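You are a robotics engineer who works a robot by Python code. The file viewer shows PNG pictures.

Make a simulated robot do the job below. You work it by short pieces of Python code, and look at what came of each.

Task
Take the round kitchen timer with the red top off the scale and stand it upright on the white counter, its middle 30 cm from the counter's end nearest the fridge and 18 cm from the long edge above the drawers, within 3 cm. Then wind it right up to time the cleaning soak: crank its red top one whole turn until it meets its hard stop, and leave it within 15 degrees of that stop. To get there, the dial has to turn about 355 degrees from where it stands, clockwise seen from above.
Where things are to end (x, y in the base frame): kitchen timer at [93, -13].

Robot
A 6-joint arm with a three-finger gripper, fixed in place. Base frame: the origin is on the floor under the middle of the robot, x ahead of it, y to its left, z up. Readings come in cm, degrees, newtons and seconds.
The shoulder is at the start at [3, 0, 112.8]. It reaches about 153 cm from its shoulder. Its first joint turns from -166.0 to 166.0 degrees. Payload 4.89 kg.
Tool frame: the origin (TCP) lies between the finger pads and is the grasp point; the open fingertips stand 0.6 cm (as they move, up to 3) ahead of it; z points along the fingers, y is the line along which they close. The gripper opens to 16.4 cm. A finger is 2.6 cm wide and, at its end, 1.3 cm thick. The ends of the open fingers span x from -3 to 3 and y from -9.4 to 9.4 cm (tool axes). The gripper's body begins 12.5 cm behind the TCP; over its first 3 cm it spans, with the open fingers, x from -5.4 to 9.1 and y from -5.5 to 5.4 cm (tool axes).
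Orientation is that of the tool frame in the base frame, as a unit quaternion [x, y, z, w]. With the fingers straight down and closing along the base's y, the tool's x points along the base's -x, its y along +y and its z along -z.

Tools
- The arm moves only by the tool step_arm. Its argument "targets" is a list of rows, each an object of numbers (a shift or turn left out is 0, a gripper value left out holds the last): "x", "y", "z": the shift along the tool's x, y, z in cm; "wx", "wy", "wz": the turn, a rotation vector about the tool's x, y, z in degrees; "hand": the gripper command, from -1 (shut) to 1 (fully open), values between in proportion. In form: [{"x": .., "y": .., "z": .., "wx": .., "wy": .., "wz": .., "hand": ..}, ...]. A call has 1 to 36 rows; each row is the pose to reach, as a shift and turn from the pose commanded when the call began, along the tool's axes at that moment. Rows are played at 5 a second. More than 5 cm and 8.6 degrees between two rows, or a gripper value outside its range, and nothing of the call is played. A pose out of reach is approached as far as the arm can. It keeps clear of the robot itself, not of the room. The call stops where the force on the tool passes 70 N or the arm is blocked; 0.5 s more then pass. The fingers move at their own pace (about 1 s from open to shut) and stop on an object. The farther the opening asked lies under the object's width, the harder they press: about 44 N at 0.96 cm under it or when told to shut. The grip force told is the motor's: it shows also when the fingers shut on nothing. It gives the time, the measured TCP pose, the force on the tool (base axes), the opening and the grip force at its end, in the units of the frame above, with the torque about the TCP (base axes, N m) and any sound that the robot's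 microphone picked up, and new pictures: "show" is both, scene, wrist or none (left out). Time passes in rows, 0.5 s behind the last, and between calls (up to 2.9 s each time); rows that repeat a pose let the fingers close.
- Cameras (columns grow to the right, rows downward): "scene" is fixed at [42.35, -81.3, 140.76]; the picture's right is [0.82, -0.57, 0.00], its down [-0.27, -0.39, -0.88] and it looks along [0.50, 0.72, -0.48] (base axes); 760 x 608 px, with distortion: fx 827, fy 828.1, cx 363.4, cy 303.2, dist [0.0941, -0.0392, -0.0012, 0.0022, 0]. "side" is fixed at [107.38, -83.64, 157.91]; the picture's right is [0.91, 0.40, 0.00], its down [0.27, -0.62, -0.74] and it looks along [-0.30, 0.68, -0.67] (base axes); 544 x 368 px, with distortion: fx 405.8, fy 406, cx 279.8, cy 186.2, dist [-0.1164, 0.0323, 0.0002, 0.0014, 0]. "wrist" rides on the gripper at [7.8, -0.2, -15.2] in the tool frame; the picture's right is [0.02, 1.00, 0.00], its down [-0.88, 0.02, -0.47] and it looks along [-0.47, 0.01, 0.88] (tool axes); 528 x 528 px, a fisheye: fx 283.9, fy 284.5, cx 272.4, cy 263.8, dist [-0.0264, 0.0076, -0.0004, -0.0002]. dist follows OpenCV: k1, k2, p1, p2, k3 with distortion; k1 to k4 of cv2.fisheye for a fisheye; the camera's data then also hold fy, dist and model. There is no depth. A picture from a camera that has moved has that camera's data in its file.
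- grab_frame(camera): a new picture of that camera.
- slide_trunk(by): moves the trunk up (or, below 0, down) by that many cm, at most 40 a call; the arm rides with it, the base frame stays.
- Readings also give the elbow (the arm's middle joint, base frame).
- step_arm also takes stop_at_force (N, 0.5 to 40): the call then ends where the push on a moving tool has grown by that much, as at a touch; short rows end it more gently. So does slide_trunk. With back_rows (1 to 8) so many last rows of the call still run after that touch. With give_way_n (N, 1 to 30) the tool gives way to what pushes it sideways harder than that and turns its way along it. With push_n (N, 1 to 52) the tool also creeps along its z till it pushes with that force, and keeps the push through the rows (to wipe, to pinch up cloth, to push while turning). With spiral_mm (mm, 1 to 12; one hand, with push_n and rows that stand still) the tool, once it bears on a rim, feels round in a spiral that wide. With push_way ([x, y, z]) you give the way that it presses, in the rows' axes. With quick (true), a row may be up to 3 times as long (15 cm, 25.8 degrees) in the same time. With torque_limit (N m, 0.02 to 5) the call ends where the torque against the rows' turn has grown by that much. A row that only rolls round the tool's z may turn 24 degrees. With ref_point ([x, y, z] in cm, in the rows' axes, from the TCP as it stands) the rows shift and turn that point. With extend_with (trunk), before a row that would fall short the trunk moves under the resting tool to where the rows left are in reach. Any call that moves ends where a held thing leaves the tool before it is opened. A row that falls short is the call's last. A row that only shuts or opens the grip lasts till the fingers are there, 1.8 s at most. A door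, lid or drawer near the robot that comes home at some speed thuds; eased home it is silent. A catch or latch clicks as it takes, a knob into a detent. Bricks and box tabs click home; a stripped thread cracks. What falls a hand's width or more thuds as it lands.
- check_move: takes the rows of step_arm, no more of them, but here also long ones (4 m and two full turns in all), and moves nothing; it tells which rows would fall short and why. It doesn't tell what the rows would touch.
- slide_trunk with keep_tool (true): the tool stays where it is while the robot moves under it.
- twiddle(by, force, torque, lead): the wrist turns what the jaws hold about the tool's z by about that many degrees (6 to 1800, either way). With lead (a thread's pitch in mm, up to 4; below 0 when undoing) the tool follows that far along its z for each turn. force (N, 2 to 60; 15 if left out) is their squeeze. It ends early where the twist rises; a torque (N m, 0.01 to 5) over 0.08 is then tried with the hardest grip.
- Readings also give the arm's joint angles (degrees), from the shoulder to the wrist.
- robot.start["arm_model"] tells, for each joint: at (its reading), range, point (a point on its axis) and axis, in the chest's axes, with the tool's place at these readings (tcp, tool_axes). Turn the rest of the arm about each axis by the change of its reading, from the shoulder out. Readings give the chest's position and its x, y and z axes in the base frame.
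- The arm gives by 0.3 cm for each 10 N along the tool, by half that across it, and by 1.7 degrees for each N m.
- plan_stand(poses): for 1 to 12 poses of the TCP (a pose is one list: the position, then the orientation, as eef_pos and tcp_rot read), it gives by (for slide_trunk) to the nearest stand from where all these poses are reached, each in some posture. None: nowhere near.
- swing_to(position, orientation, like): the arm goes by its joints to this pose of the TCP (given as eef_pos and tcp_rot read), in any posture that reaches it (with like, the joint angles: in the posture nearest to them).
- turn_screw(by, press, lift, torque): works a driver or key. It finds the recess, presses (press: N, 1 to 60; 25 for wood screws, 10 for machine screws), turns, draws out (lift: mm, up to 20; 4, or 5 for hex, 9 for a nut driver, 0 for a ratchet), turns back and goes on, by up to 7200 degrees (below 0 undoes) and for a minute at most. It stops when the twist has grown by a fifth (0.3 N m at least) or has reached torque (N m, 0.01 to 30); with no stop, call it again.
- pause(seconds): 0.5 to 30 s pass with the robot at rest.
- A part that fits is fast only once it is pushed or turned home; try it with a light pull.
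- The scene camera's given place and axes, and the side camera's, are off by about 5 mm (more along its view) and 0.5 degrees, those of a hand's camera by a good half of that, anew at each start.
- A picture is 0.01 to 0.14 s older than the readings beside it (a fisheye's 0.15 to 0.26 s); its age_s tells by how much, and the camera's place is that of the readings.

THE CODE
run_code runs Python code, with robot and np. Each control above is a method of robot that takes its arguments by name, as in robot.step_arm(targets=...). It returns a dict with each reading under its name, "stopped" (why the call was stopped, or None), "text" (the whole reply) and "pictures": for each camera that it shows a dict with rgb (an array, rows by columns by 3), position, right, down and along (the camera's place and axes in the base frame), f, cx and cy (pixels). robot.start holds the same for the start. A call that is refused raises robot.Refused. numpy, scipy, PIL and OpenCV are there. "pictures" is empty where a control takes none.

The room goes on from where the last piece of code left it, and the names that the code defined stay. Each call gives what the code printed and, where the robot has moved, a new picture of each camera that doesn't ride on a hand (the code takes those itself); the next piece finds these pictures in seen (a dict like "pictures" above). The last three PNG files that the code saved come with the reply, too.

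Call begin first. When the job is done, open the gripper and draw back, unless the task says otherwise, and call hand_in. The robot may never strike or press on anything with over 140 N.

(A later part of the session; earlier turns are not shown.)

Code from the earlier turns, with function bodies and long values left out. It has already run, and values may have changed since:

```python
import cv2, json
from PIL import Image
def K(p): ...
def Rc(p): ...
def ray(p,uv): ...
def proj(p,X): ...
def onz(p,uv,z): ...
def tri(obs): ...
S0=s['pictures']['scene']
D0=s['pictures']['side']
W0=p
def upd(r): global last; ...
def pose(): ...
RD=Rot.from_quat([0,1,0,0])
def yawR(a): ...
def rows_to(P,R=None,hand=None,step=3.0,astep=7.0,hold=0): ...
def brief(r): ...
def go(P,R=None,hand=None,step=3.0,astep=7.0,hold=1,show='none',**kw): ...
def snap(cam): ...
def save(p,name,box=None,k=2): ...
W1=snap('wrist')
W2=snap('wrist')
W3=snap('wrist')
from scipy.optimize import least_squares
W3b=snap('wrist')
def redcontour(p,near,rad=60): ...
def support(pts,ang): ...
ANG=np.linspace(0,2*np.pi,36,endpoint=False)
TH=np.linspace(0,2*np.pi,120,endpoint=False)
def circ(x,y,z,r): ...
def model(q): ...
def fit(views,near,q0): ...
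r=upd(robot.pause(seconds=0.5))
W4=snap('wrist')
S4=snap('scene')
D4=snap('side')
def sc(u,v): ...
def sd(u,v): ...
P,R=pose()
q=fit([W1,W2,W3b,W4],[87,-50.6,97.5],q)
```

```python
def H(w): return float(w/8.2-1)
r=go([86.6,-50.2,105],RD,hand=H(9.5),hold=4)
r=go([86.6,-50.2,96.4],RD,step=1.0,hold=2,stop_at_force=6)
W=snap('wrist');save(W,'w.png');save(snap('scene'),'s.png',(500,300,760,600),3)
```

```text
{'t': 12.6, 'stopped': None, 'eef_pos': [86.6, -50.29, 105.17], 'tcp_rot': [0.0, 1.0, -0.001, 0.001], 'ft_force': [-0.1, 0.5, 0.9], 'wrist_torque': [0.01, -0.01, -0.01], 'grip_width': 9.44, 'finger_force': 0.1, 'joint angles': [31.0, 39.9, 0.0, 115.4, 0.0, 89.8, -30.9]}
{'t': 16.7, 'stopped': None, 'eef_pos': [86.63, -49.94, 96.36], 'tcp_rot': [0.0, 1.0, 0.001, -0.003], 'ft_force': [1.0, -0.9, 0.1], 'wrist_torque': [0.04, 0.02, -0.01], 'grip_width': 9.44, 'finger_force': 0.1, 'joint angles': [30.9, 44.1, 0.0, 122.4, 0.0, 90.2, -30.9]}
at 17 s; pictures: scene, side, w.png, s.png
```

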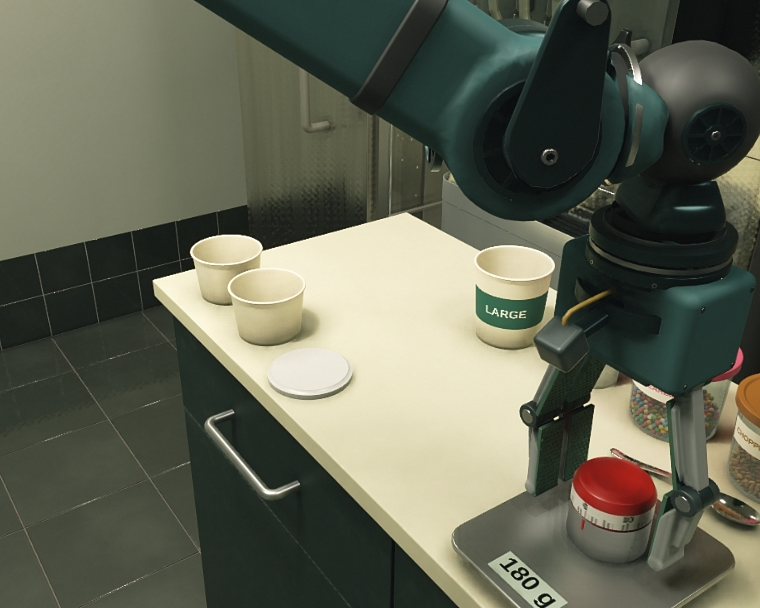

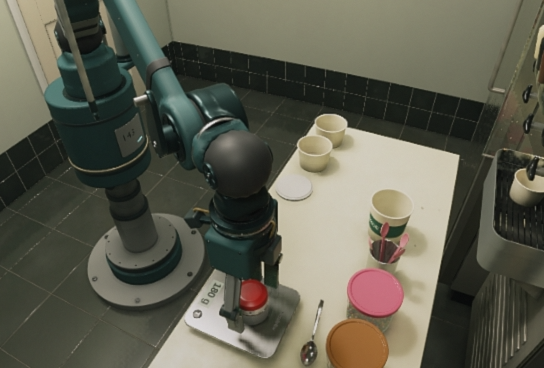

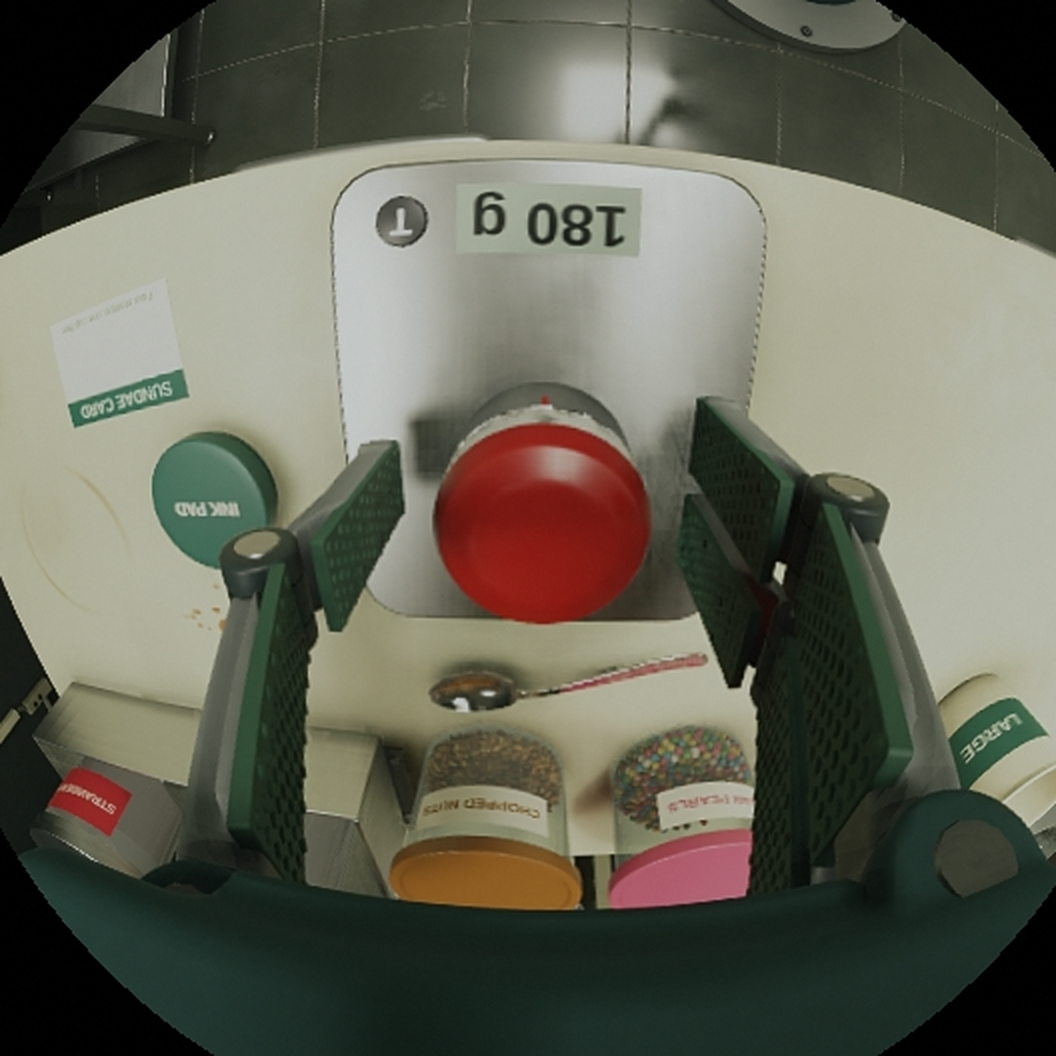

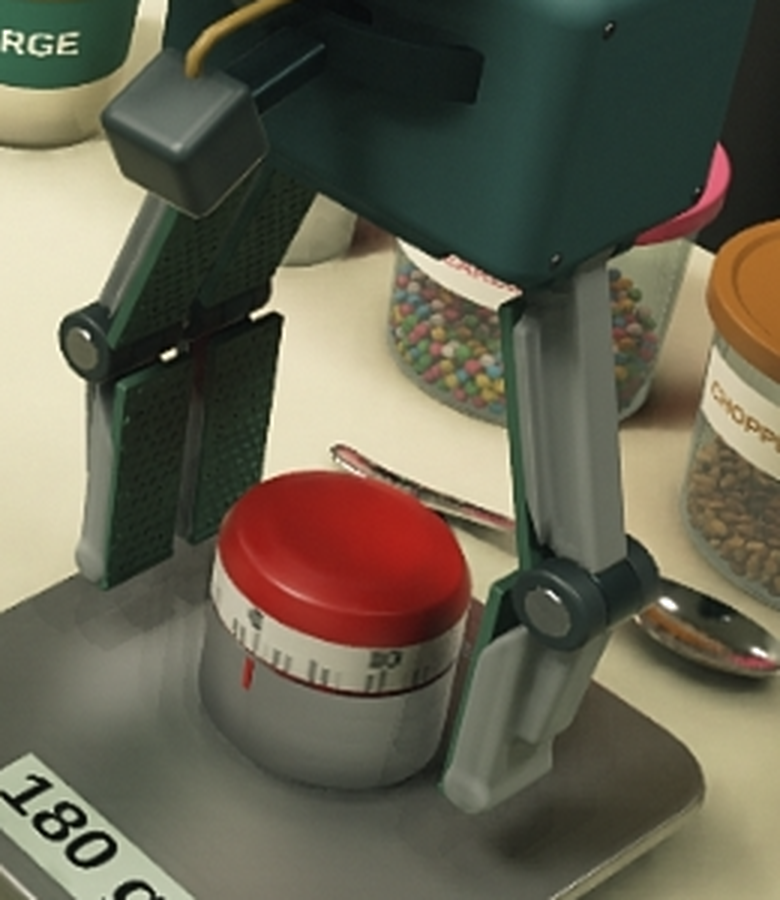

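```python
W5=W
q=fit([W1,W2,W3b,W4,W5],[87,-50.6,97.5],q)
r=go([86.55,-50.15,96.4],RD,hand=H(7),hold=3)
r=upd(robot.step_arm(targets=[{'hand':H(6.3)},{'hand':H(5.8)},{'hand':H(5.4)},{'hand':H(5.4)},{'hand':H(5.4)}]));brief(r)
W6=snap('wrist');save(W6,'w.png');save(snap('scene'),'s.png',(500,300,760,600),3)
```

```text
[ 86.4  -50.07  97.23   3.05   0.67   1.5    2.  ] 0.6865982575000799
{'t': 17.7, 'stopped': None, 'eef_pos': [86.59, -50.22, 96.53], 'tcp_rot': [0.0, 1.0, 0.001, 0.005], 'ft_force': [0.1, 0.4, 0.0], 'wrist_torque': [0.0, 0.03, -0.01], 'grip_width': 7.04, 'finger_force': 0.1, 'joint angles': [31.2, 43.9, 0.0, 122.5, 0.5, 89.7, -31.1]}
{'t': 19.6, 'stopped': None, 'eef_pos': [86.6, -50.22, 96.55], 'tcp_rot': [0.0, 1.0, 0.0, 0.005], 'ft_force': [-0.1, 0.7, 0.0], 'wrist_torque': [-0.06, 0.01, -0.01], 'grip_width': 6.16, 'finger_force': 28.2, 'joint angles': [31.1, 43.9, 0.0, 122.5, 0.3, 89.6, -31.1]}
at 20 s; pictures: scene, side, w.png, s.png
```

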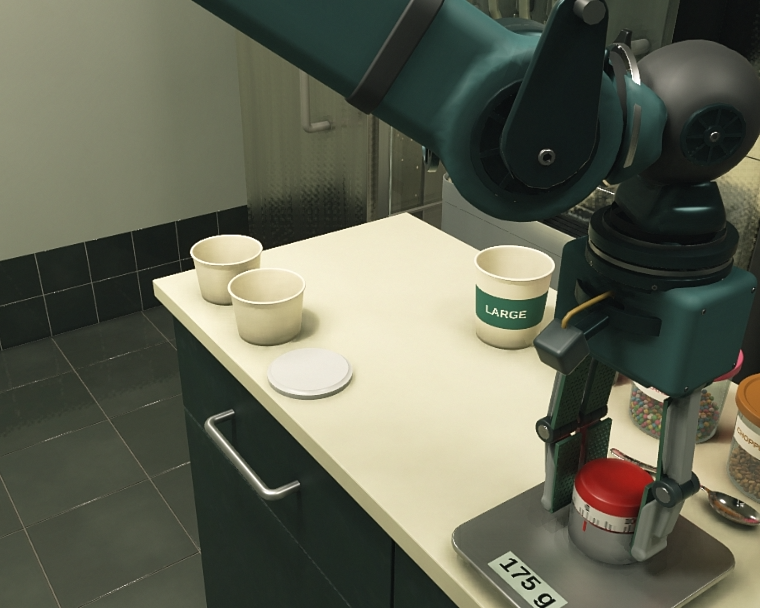

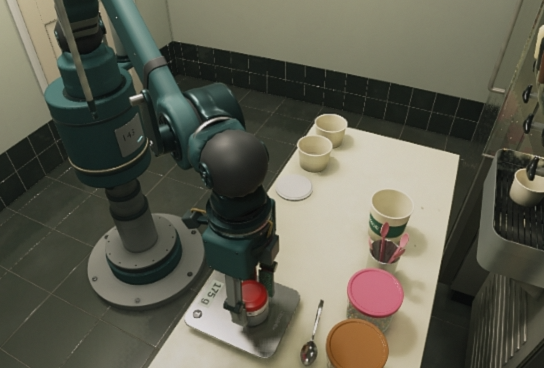

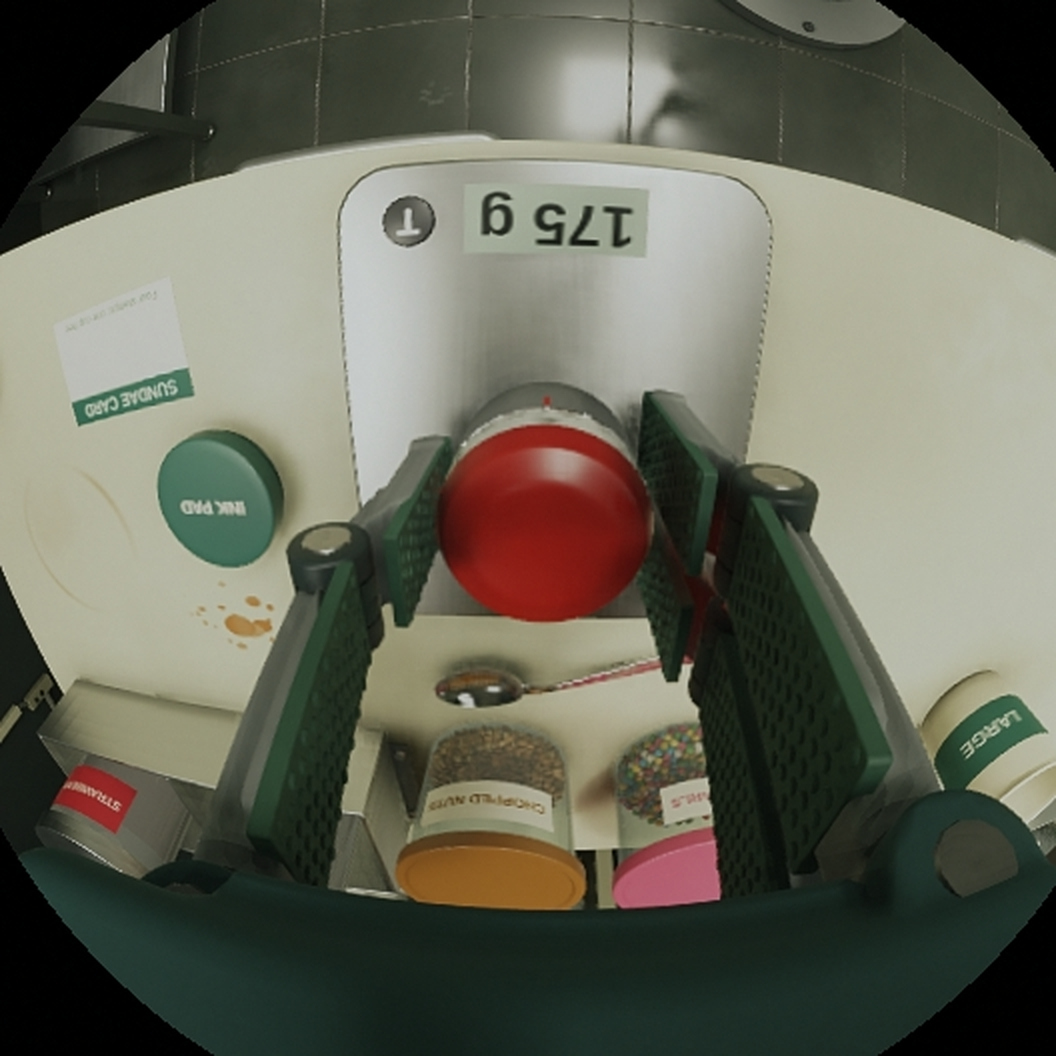

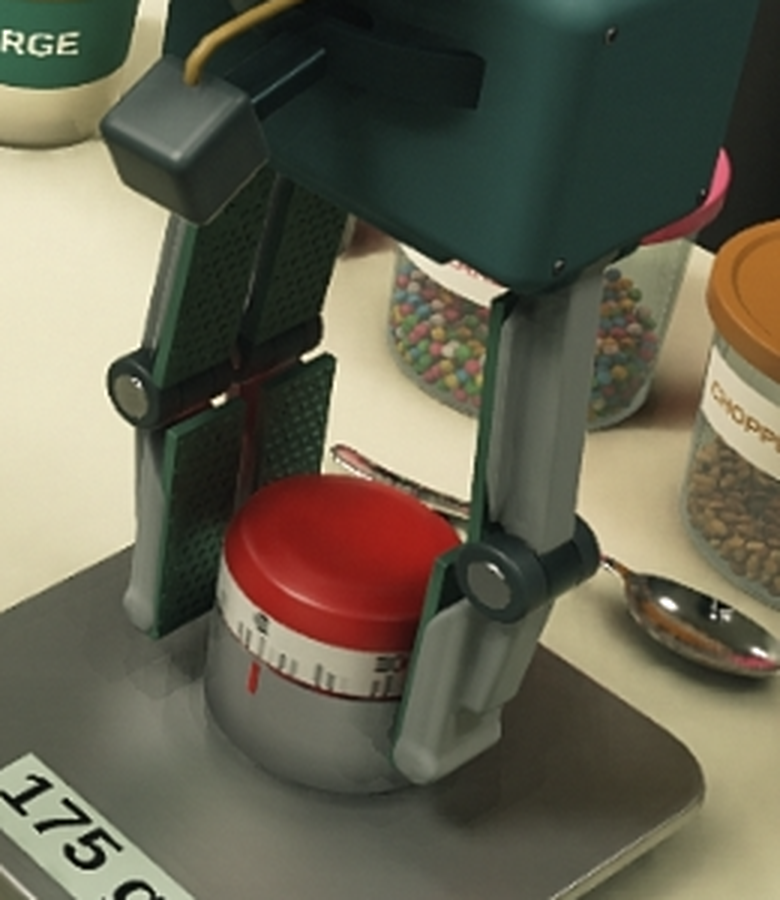

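```python
r=go([86.6,-50.2,103],None,step=1.5)
r=go([93,-13,103],RD,step=2.0,hold=2)
r=upd(robot.pause(seconds=0.6));brief(r)
W7=snap('wrist');save(W7,'w.png')
```

```text
{'t': 21.1, 'stopped': None, 'eef_pos': [86.66, -50.17, 103.05], 'tcp_rot': [0.0, 1.0, 0.001, 0.005], 'ft_force': [0.5, -0.2, -1.7], 'wrist_torque': [0.01, 0.06, -0.01], 'grip_width': 6.16, 'finger_force': 28.0, 'joint angles': [31.1, 40.7, 0.0, 117.3, 0.4, 89.7, -31.1]}
{'t': 25.5, 'stopped': None, 'eef_pos': [92.82, -13.14, 102.49], 'tcp_rot': [0.002, 1.0, 0.002, -0.002], 'ft_force': [0.4, 0.4, -1.6], 'wrist_torque': [-0.01, -0.02, 0.0], 'grip_width': 6.16, 'finger_force': 29.2, 'joint angles': [8.3, 35.6, 0.0, 121.7, 0.1, 90.3, -8.2]}
{'t': 26.1, 'stopped': None, 'eef_pos': [92.82, -13.15, 102.5], 'tcp_rot': [0.001, 1.0, 0.002, -0.002], 'ft_force': [0.2, 0.2, -1.3], 'wrist_torque': [0.02, 0.01, 0.0], 'grip_width': 6.16, 'finger_force': 29.1, 'joint angles': [8.3, 35.6, 0.0, 121.7, 0.1, 90.4, -8.2]}
at 26 s; pictures: scene, side, w.png
```

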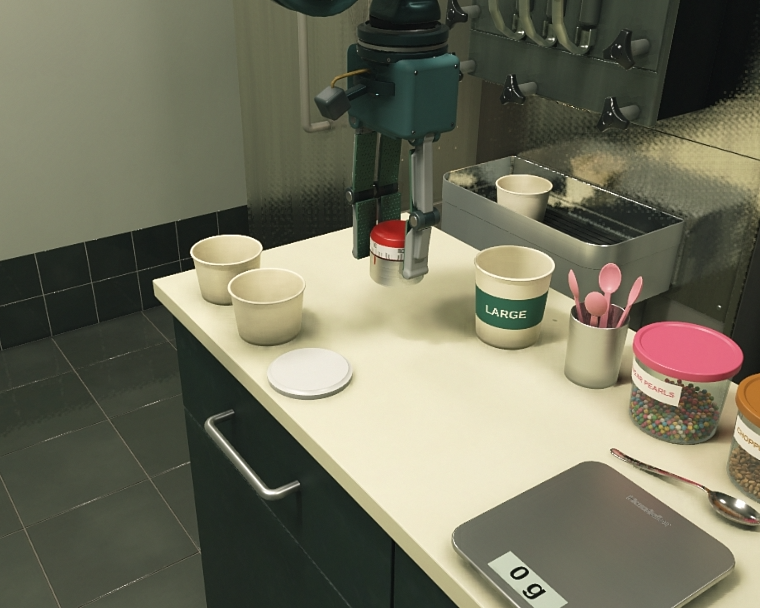

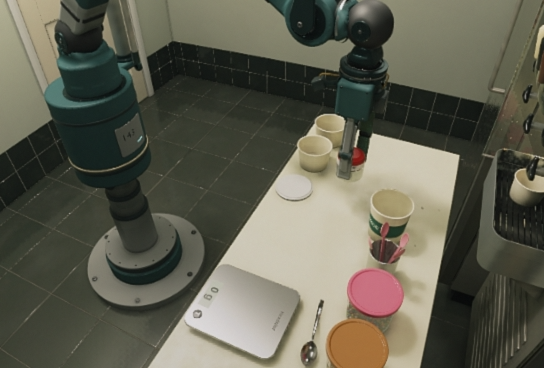

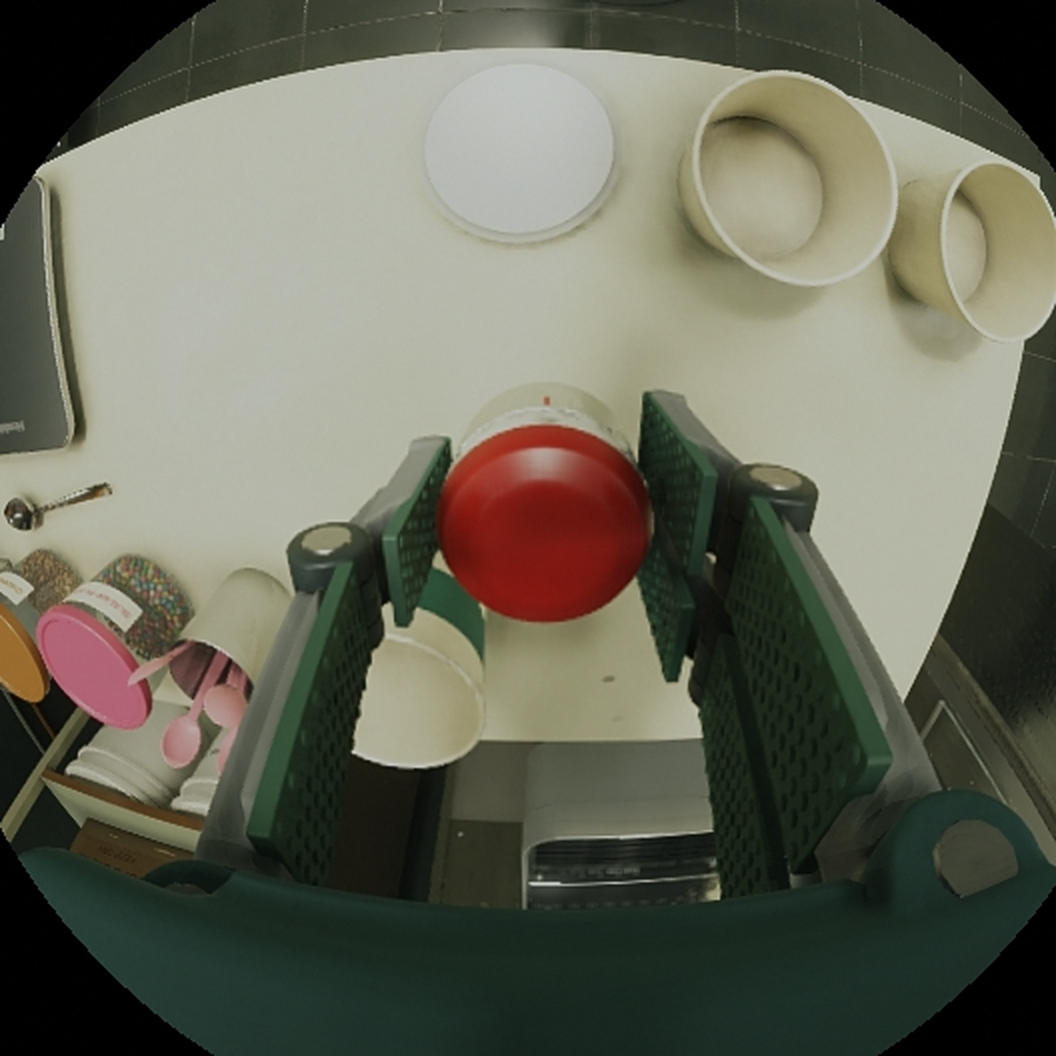

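```python
for uv in [(264,24),(150,39),(511,180),(495,255),(470,310)]:
    print(uv,onz(W7,uv,90))
print('cup rim',[onz(W7,uv,99.3) for uv in [(243,350),(210,384),(225,322),(195,313)]])
r=go([93,-13,96],RD,step=1.5,hold=1,stop_at_force=8)
r=go([93,-13,93.4],RD,step=0.2,hold=0,stop_at_force=4)
print(r['text'])
save(snap('scene'),'s.png',(300,180,500,380),5)
```

```text
(264, 24) [ 74.57 -14.36  90.  ]
(150, 39) [ 74.93 -25.76  90.  ]
(511, 180) [87.17 17.62 90.  ]
(495, 255) [98.04 18.29 90.  ]
(470, 310) [107.44  17.3   90.  ]
cup rim [array([104.02, -15.74,  99.3 ]), array([109.55, -19.55,  99.3 ]), array([100.71, -17.13,  99.3 ]), array([ 99.87, -19.65,  99.3 ])]
{'t': 29.2, 'stopped': None, 'eef_pos': [93.0, -12.9, 95.97], 'tcp_rot': [0.002, 1.0, -0.002, 0.0], 'ft_force': [-0.4, -0.4, -1.6], 'wrist_torque': [0.0, 0.01, -0.01], 'grip_width': 6.16, 'finger_force': 29.3, 'joint angles': [8.1, 39.1, 0.0, 127.2, -0.1, 89.9, -7.9]}
{'t': 31.6, 'stopped': "stopped in row 9: the force on the tool changed by as much as was asked; the commanded pose now lies on the row's line, as far along as the tool got", 'eef_pos': [93.15, -12.91, 94.73], 'tcp_rot': [0.001, 1.0, -0.001, 0.001], 'ft_force': [0.4, 1.4, -2.4], 'wrist_torque': [-0.01, -0.01, 0.01], 'grip_width': 6.16, 'finger_force': 28.6, 'joint angles': [8.1, 39.9, 0.0, 128.3, -0.1, 89.9, -8.0]}
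t: 31.6
eef_pos: [93.15, -12.91, 94.73]
tcp_rot: [0.001, 1.0, -0.001, 0.001]
ft_force: [0.4, 1.4, -2.4]
wrist_torque: [-0.01, -0.01, 0.01]
grip_width: 6.16
finger_force: 28.6
joint angles: [8.1, 39.9, 0.0, 128.3, -0.1, 89.9, -8.0]
elbow: [40.57, -5.34, 158.25]
joints allow a turn about the tool's z of: [180.0, -160.0]
trunk travel left (down, up): [-17.5, 21.5]
chest position: [0.05, -0.04, 112.86]
chest axes: [[1.0, 0.0, 0.0], [0.0, 1.0, 0.0], [0.0, 0.0, 1.0]]
stopped in row 9: the force on the tool changed by as much as was asked; the commanded pose now lies on the row's line, as far along as the tool got
at 32 s; pictures: scene, side, s.png
```

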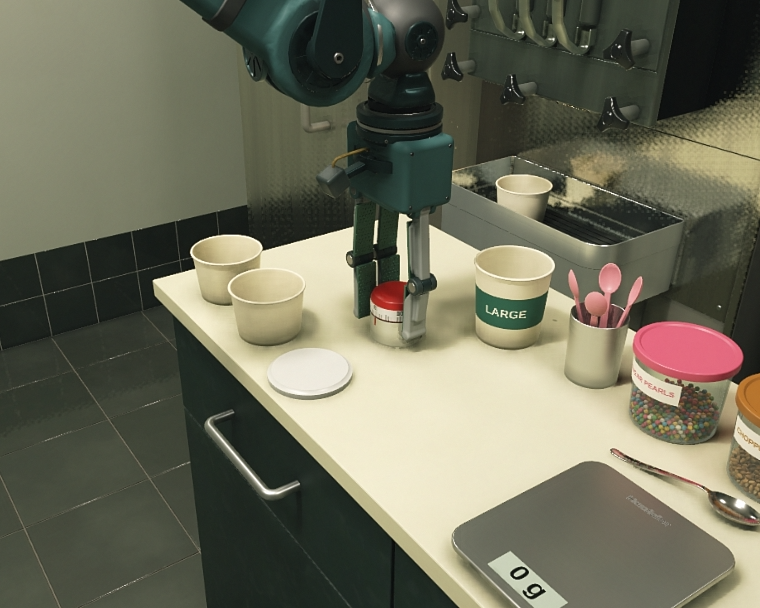

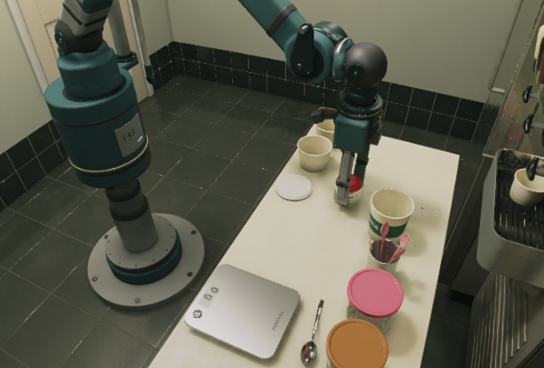

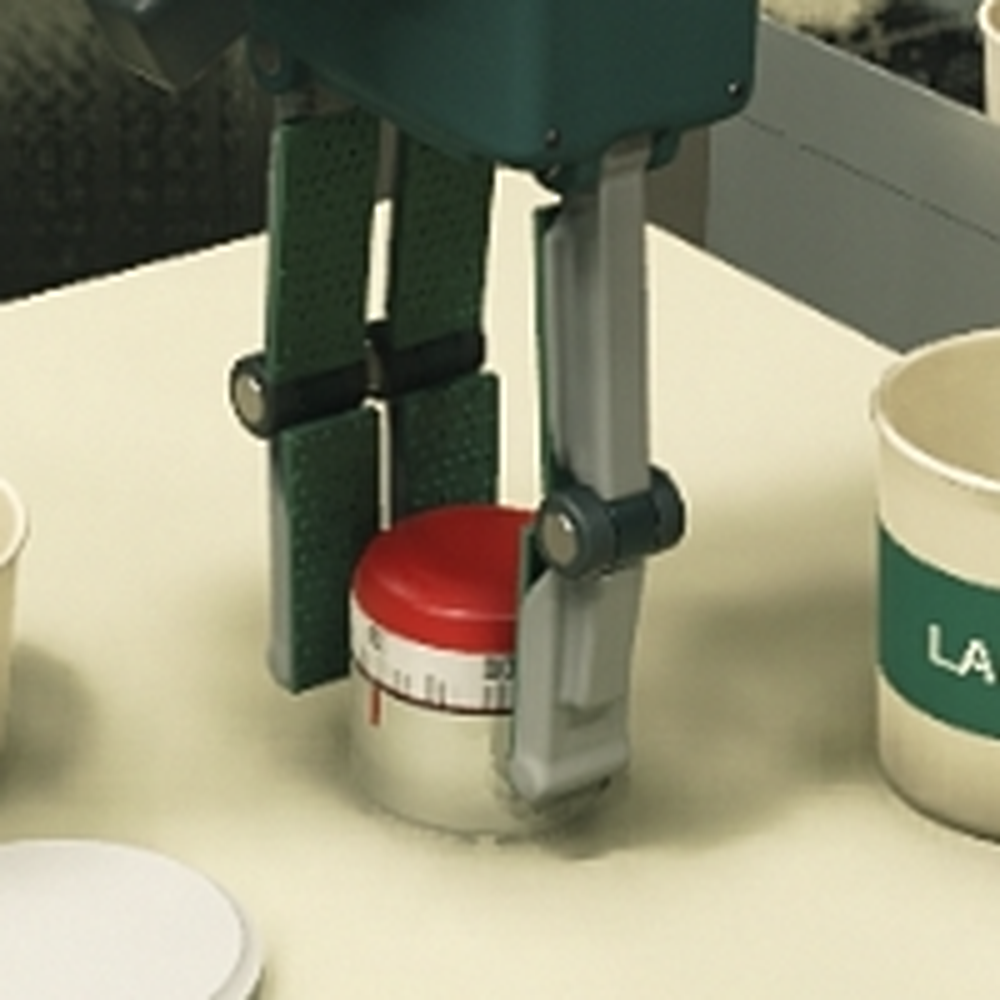

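```python
for i in range(6):
    r=upd(robot.step_arm(targets=[{'z':0.08}]*4));print(r['eef_pos'],r['ft_force'],r['wrist_torque'])
    if r['ft_force'][2]>1.0: break
```

```text
[93.14, -12.91, 94.72] [0.4, 0.4, -2.2] [-0.02, -0.01, -0.02]
[93.14, -12.91, 94.72] [-0.7, -0.6, -0.3] [0.03, 0.0, -0.02]
[93.14, -12.91, 94.72] [0.1, 0.0, 2.0] [0.01, -0.04, 0.0]
at 34 s; pictures: scene, side
```

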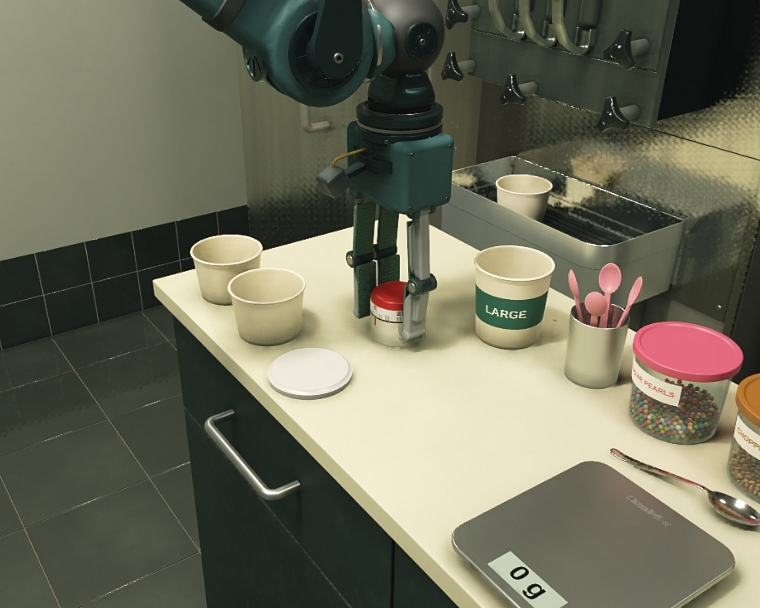

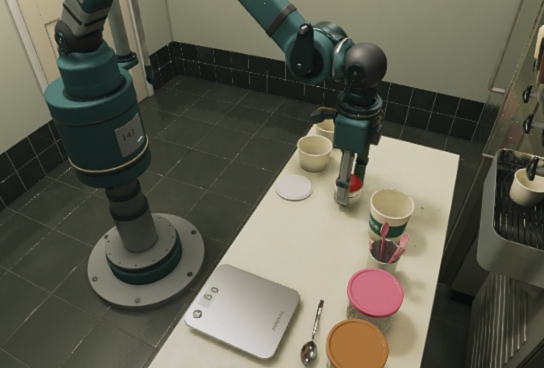

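```python
r=upd(robot.step_arm(targets=[{'hand':H(6.4)},{'hand':H(7.2)},{'hand':H(8.6)},{'hand':H(8.6)},{'hand':H(8.6)}]));brief(r)
r=go([93.1,-12.9,101],RD,step=1.5,hold=3)
V=[];PV=[]
def roll(a,step=15,hold=3,**kw):
    n=int(np.ceil(abs(a)/step))
    rows=[{'wz':float(a*i/n)} for i in list(range(1,n+1))+[n]*hold]
    return upd(robot.step_arm(targets=rows,**kw))
def yaw(): 
    x=pose()[1].apply([1,0,0]); return np.degrees(np.arctan2(-x[1],-x[0]))
SA=snap('scene')
V.append(snap('wrist'));PV.append(pose())
for a in (90,-180):
    r=roll(a);brief(r);print(yaw())
    V.append(snap('wrist'));PV.append(pose())
shape=q[3:].copy()
def center(p,z0):
    s_=support(redcontour(p,[93,-13,96]),ANG)
    o=least_squares(lambda v:support(proj(p,model([v[0],v[1],z0,*shape])),ANG)-s_,[93,-13])
    return o.x,np.sqrt(np.mean(o.fun**2))
for p,(P,R) in zip(V,PV):
    c,e=center(p,q[2]-1.83);print(c,e,P,R.inv().apply(np.r_[c,95.4]-P))
q2=fit(V,[93,-13,96],[93,-13,95.4,*shape])
Image.fromarray(np.hstack([p['rgb'] for p in V])).save('w.png')
save(SA,'s.png',(340,250,440,370),8)
```

```text
{'t': 36.4, 'stopped': None, 'eef_pos': [93.14, -12.91, 94.72], 'tcp_rot': [0.001, 1.0, -0.001, 0.001], 'ft_force': [0.1, 0.9, -0.1], 'wrist_torque': [0.05, 0.01, 0.01], 'grip_width': 8.6, 'finger_force': 0.0, 'joint angles': [8.1, 39.9, 0.0, 128.3, -0.1, 89.9, -8.0]}
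{'t': 38.1, 'stopped': None, 'eef_pos': [93.1, -12.83, 100.84], 'tcp_rot': [-0.001, 1.0, 0.001, -0.003], 'ft_force': [-0.1, 0.5, -0.1], 'wrist_torque': [0.0, 0.0, 0.01], 'grip_width': 8.6, 'finger_force': 0.1, 'joint angles': [8.2, 36.5, 0.0, 123.0, 0.0, 90.3, -8.4]}
{'t': 40.0, 'stopped': None, 'eef_pos': [92.94, -12.97, 100.89], 'tcp_rot': [0.708, 0.706, 0.0, 0.0], 'ft_force': [1.1, -0.6, -0.3], 'wrist_torque': [-0.02, 0.01, -0.05], 'grip_width': 8.6, 'finger_force': 0.0, 'joint angles': [8.2, 36.4, 0.0, 123.2, 0.1, 90.1, 81.7]}
-90.16208130496294
{'t': 43.1, 'stopped': None, 'eef_pos': [93.21, -12.85, 100.63], 'tcp_rot': [0.708, -0.706, -0.003, 0.003], 'ft_force': [0.2, 0.2, -0.1], 'wrist_torque': [0.01, 0.02, 0.02], 'grip_width': 8.6, 'finger_force': 0.1, 'joint angles': [8.1, 36.7, 0.0, 123.1, -0.1, 90.3, -98.3]}
90.16207838668039
[ 93.15 -12.88] 0.3470114909609238 [ 93.1  -12.83 100.84] [-0.08 -0.06  5.44]
[ 93.56 -12.51] 0.36687119065628887 [ 92.94 -12.97 100.89] [0.46 0.62 5.49]
[ 93.47 -13.18] 0.4817682211528309 [ 93.21 -12.85 100.63] [ 0.33 -0.31  5.23]
[ 93.52 -12.85  94.28   3.16   0.9    1.5    2.  ] 0.4797995124258693
at 43 s; pictures: scene, side, w.png, s.png
```

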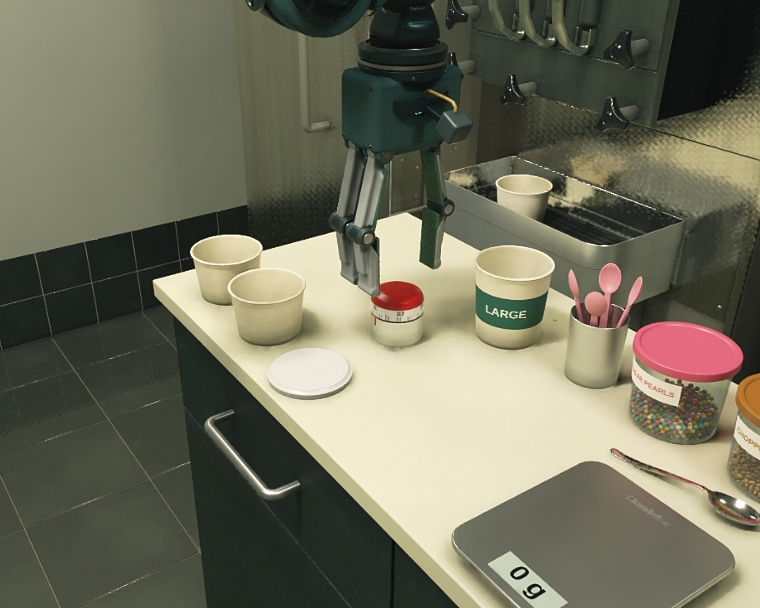

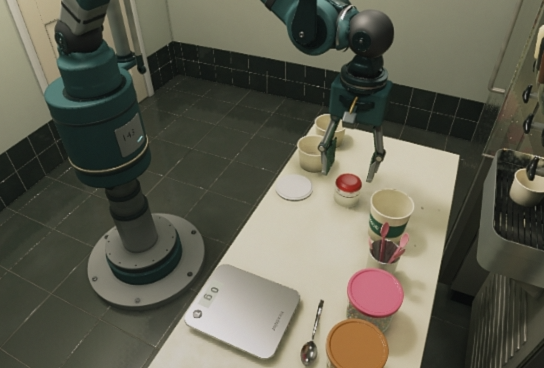

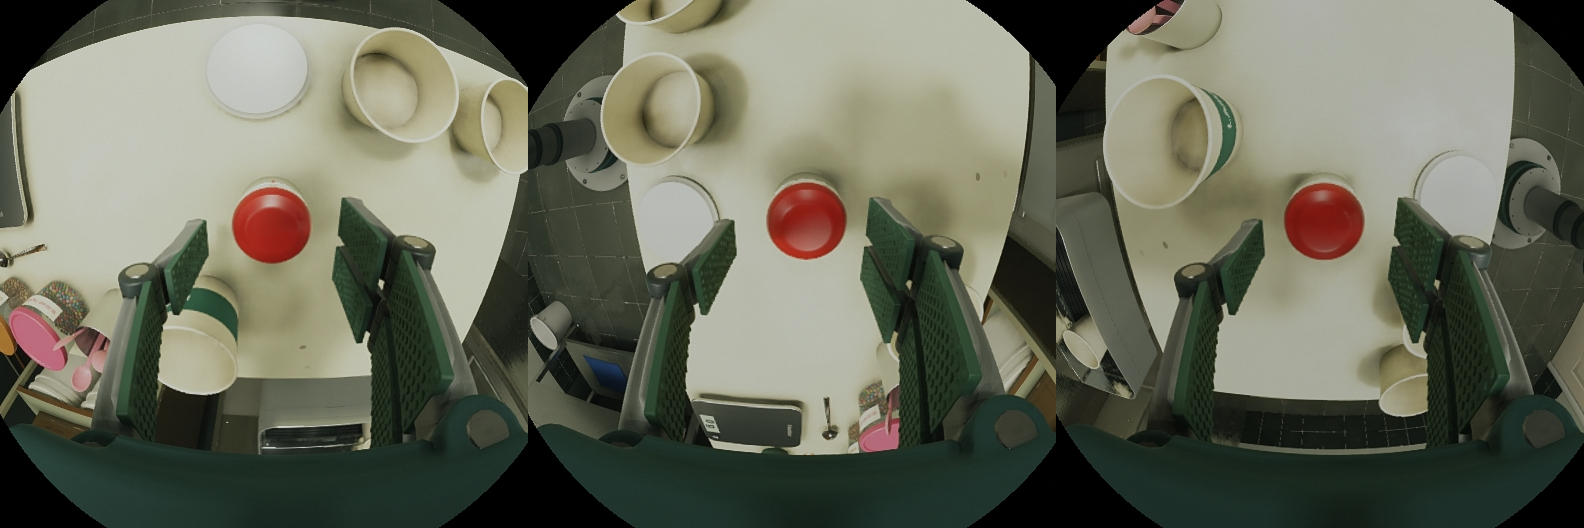

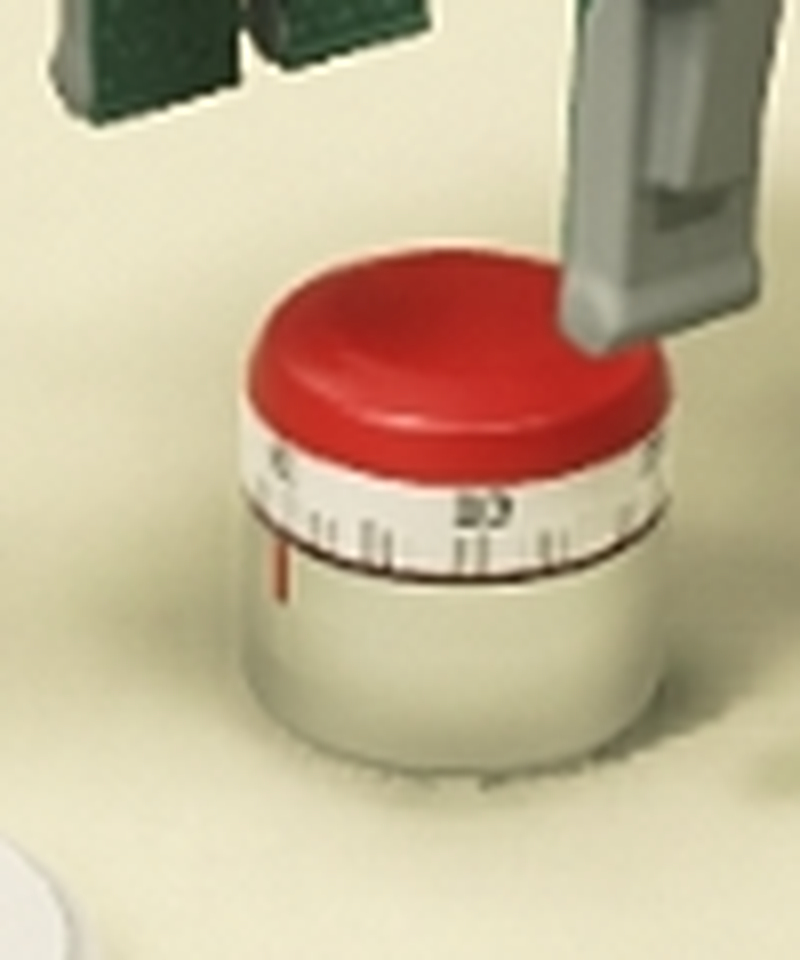

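```python
C=np.array([93.5,-12.87])
r=go([*C,97.0],yawR(90),step=1.0,hold=3)
r=go([*C,96.8],yawR(90),hand=H(7.2),step=1.0,hold=4)
save(snap('scene'),'s.png',(330,230,460,370),7)
W=snap('wrist');save(W,'w.png',(130,130,410,410),3)
c,e=center(W,q[2]-1.83);P,R=pose();print(c,R.inv().apply(np.r_[c,95.4]-P))
```

```text
{'t': 44.6, 'stopped': None, 'eef_pos': [93.53, -12.88, 97.25], 'tcp_rot': [0.707, -0.707, 0.003, -0.001], 'ft_force': [0.1, -0.2, 0.4], 'wrist_torque': [0.01, -0.02, 0.0], 'grip_width': 8.6, 'finger_force': 0.1, 'joint angles': [8.1, 38.6, 0.0, 126.1, -0.1, 89.7, -98.2]}
{'t': 45.7, 'stopped': None, 'eef_pos': [93.35, -13.01, 96.62], 'tcp_rot': [0.707, -0.707, -0.001, 0.0], 'ft_force': [0.1, 0.7, 0.1], 'wrist_torque': [-0.01, 0.02, 0.03], 'grip_width': 7.18, 'finger_force': 0.1, 'joint angles': [8.2, 39.1, 0.0, 126.3, 0.1, 90.1, -98.3]}
[ 93.53 -13.34] [ 0.33 -0.19  1.22]
at 46 s; pictures: scene, side, s.png, w.png
```

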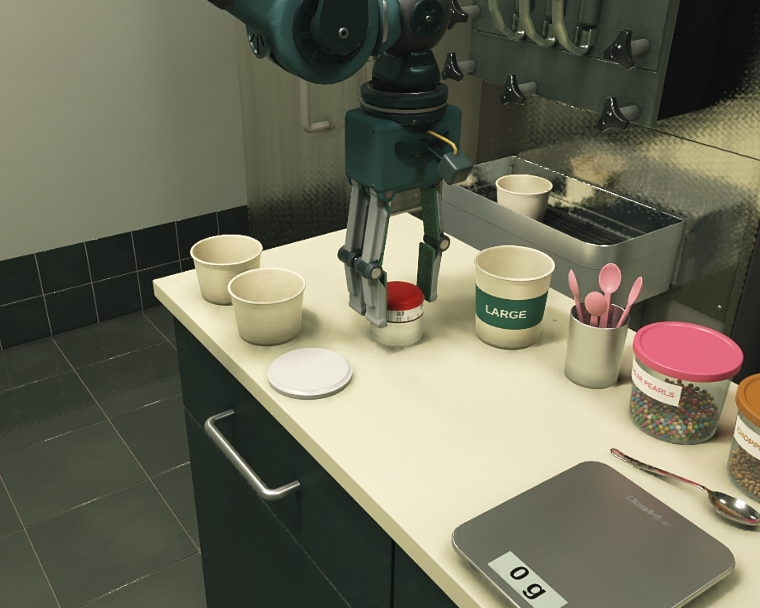

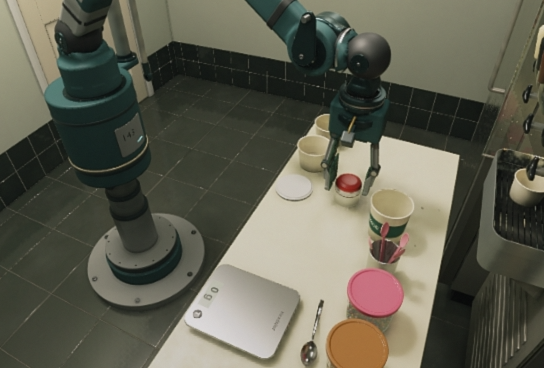

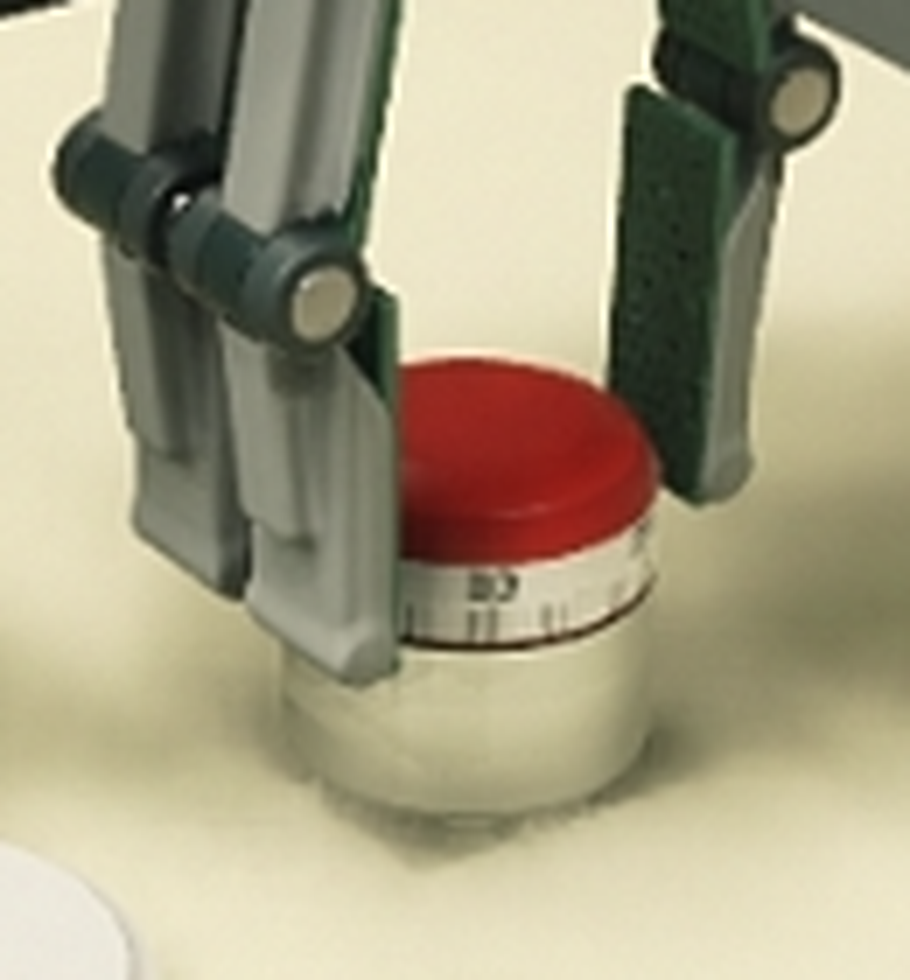

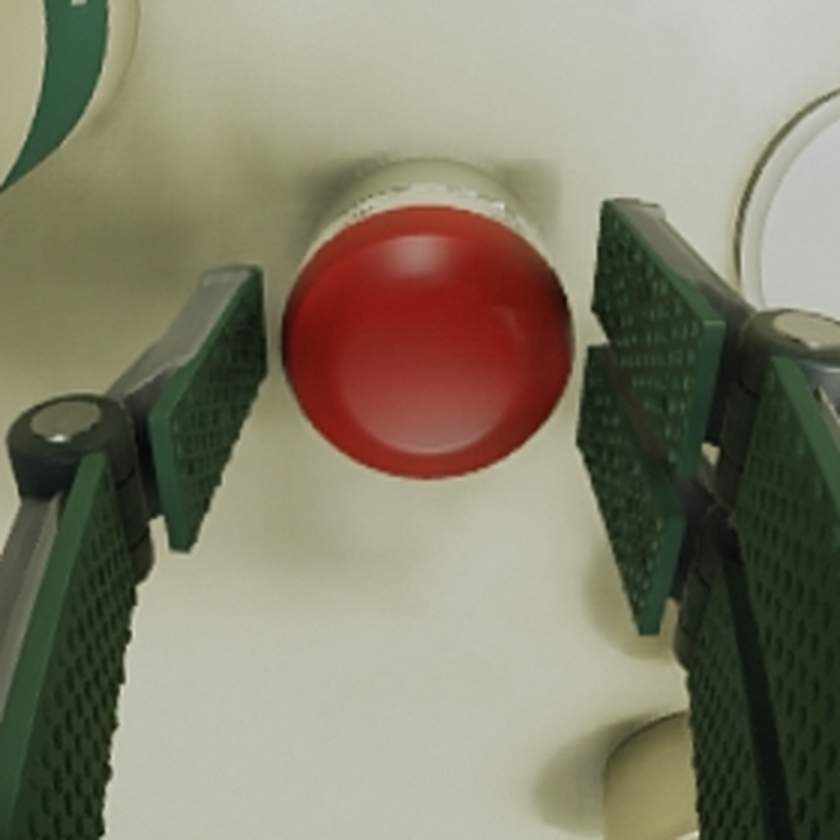

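```python
S=seen['scene']
def zat(uv,xy,dr=0):
    d=ray(S,uv);o=S['position'];rg=np.linalg.norm(np.array(xy)-o[:2])+dr
    return o+d*rg/np.linalg.norm(d[:2])
f=lambda u,v:(330+u/7-.5,230+v/7-.5)
print('seam',zat(f(470,648),C,-3.1),'bottom',zat(f(465,812),C,-3.1),'redlow',zat(f(470,565),C,-3.1))
print('tip1',zat(f(703,503),P[:2]+[3.59,-1.3]),'tip2',zat(f(397,668),P[:2]+[-3.59,-2.95]))
```

```text
seam [ 92.35 -15.89  93.62] bottom [ 92.34 -15.88  90.48] redlow [ 92.33 -15.87  95.17]
tip1 [ 97.86 -15.07  94.25] tip2 [ 90.45 -16.46  94.14]
at 46 s; pictures: none, as the robot has not moved
```

```python
r=upd(robot.step_arm(targets=[{'y':-0.12,'hand':H(6.6)},{'y':-0.12,'hand':H(6.0)},{'y':-0.12,'hand':H(5.5)}]+[{'y':-0.12,'hand':H(5.0)}]*4));brief(r)
r=upd(robot.step_arm(targets=[{}]*6,push_n=15));brief(r)
r=roll(60,step=5,hold=2,push_n=15,torque_limit=0.3);brief(r);print(r['text'],yaw())
save(snap('scene'),'s.png',(330,230,460,370),7)
W=snap('wrist');save(W,'w.png',(130,130,410,410),3)
```

```text
{'t': 47.6, 'stopped': None, 'eef_pos': [93.64, -13.11, 96.76], 'tcp_rot': [0.707, -0.707, -0.002, 0.0], 'ft_force': [1.2, -1.2, 0.4], 'wrist_torque': [-0.01, 0.0, -0.01], 'grip_width': 6.14, 'finger_force': 41.5, 'joint angles': [8.2, 39.1, 0.0, 126.1, 0.1, 90.2, -98.3]}
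{'t': 49.0, 'stopped': None, 'eef_pos': [93.64, -13.11, 96.76], 'tcp_rot': [0.707, -0.707, -0.002, 0.0], 'ft_force': [1.0, 0.6, 13.4], 'wrist_torque': [0.0, 0.03, 0.0], 'grip_width': 6.14, 'finger_force': 41.0, 'joint angles': [8.2, 39.2, 0.0, 126.1, 0.1, 90.2, -98.3]}
{'t': 52.0, 'stopped': None, 'eef_pos': [93.57, -12.94, 96.72], 'tcp_rot': [-0.259, 0.966, 0.002, 0.001], 'ft_force': [1.1, 0.0, 16.1], 'wrist_torque': [-0.05, -0.05, -0.01], 'grip_width': 6.14, 'finger_force': 40.8, 'joint angles': [8.2, 39.1, 0.0, 126.3, 0.3, 90.0, -38.3]}
t: 52.0
eef_pos: [93.57, -12.94, 96.72]
tcp_rot: [-0.259, 0.966, 0.002, 0.001]
ft_force: [1.1, 0.0, 16.1]
mean force: [0.2, 0.27, 15.49]
wrist_torque: [-0.05, -0.05, -0.01]
grip_width: 6.14
finger_force: 40.8
joint angles: [8.2, 39.1, 0.0, 126.3, 0.3, 90.0, -38.3]
elbow: [40.06, -5.44, 159.04]
joints allow a turn about the tool's z of: [210.0, -130.0]
trunk travel left (down, up): [-17.5, 21.5]
chest position: [0.0, -0.03, 112.86]
chest axes: [[1.0, 0.0, 0.0005], [0.0, 1.0, -0.0001], [-0.0005, 0.0001, 1.0]] 30.01754298816157
at 52 s; pictures: scene, side, s.png, w.png
```

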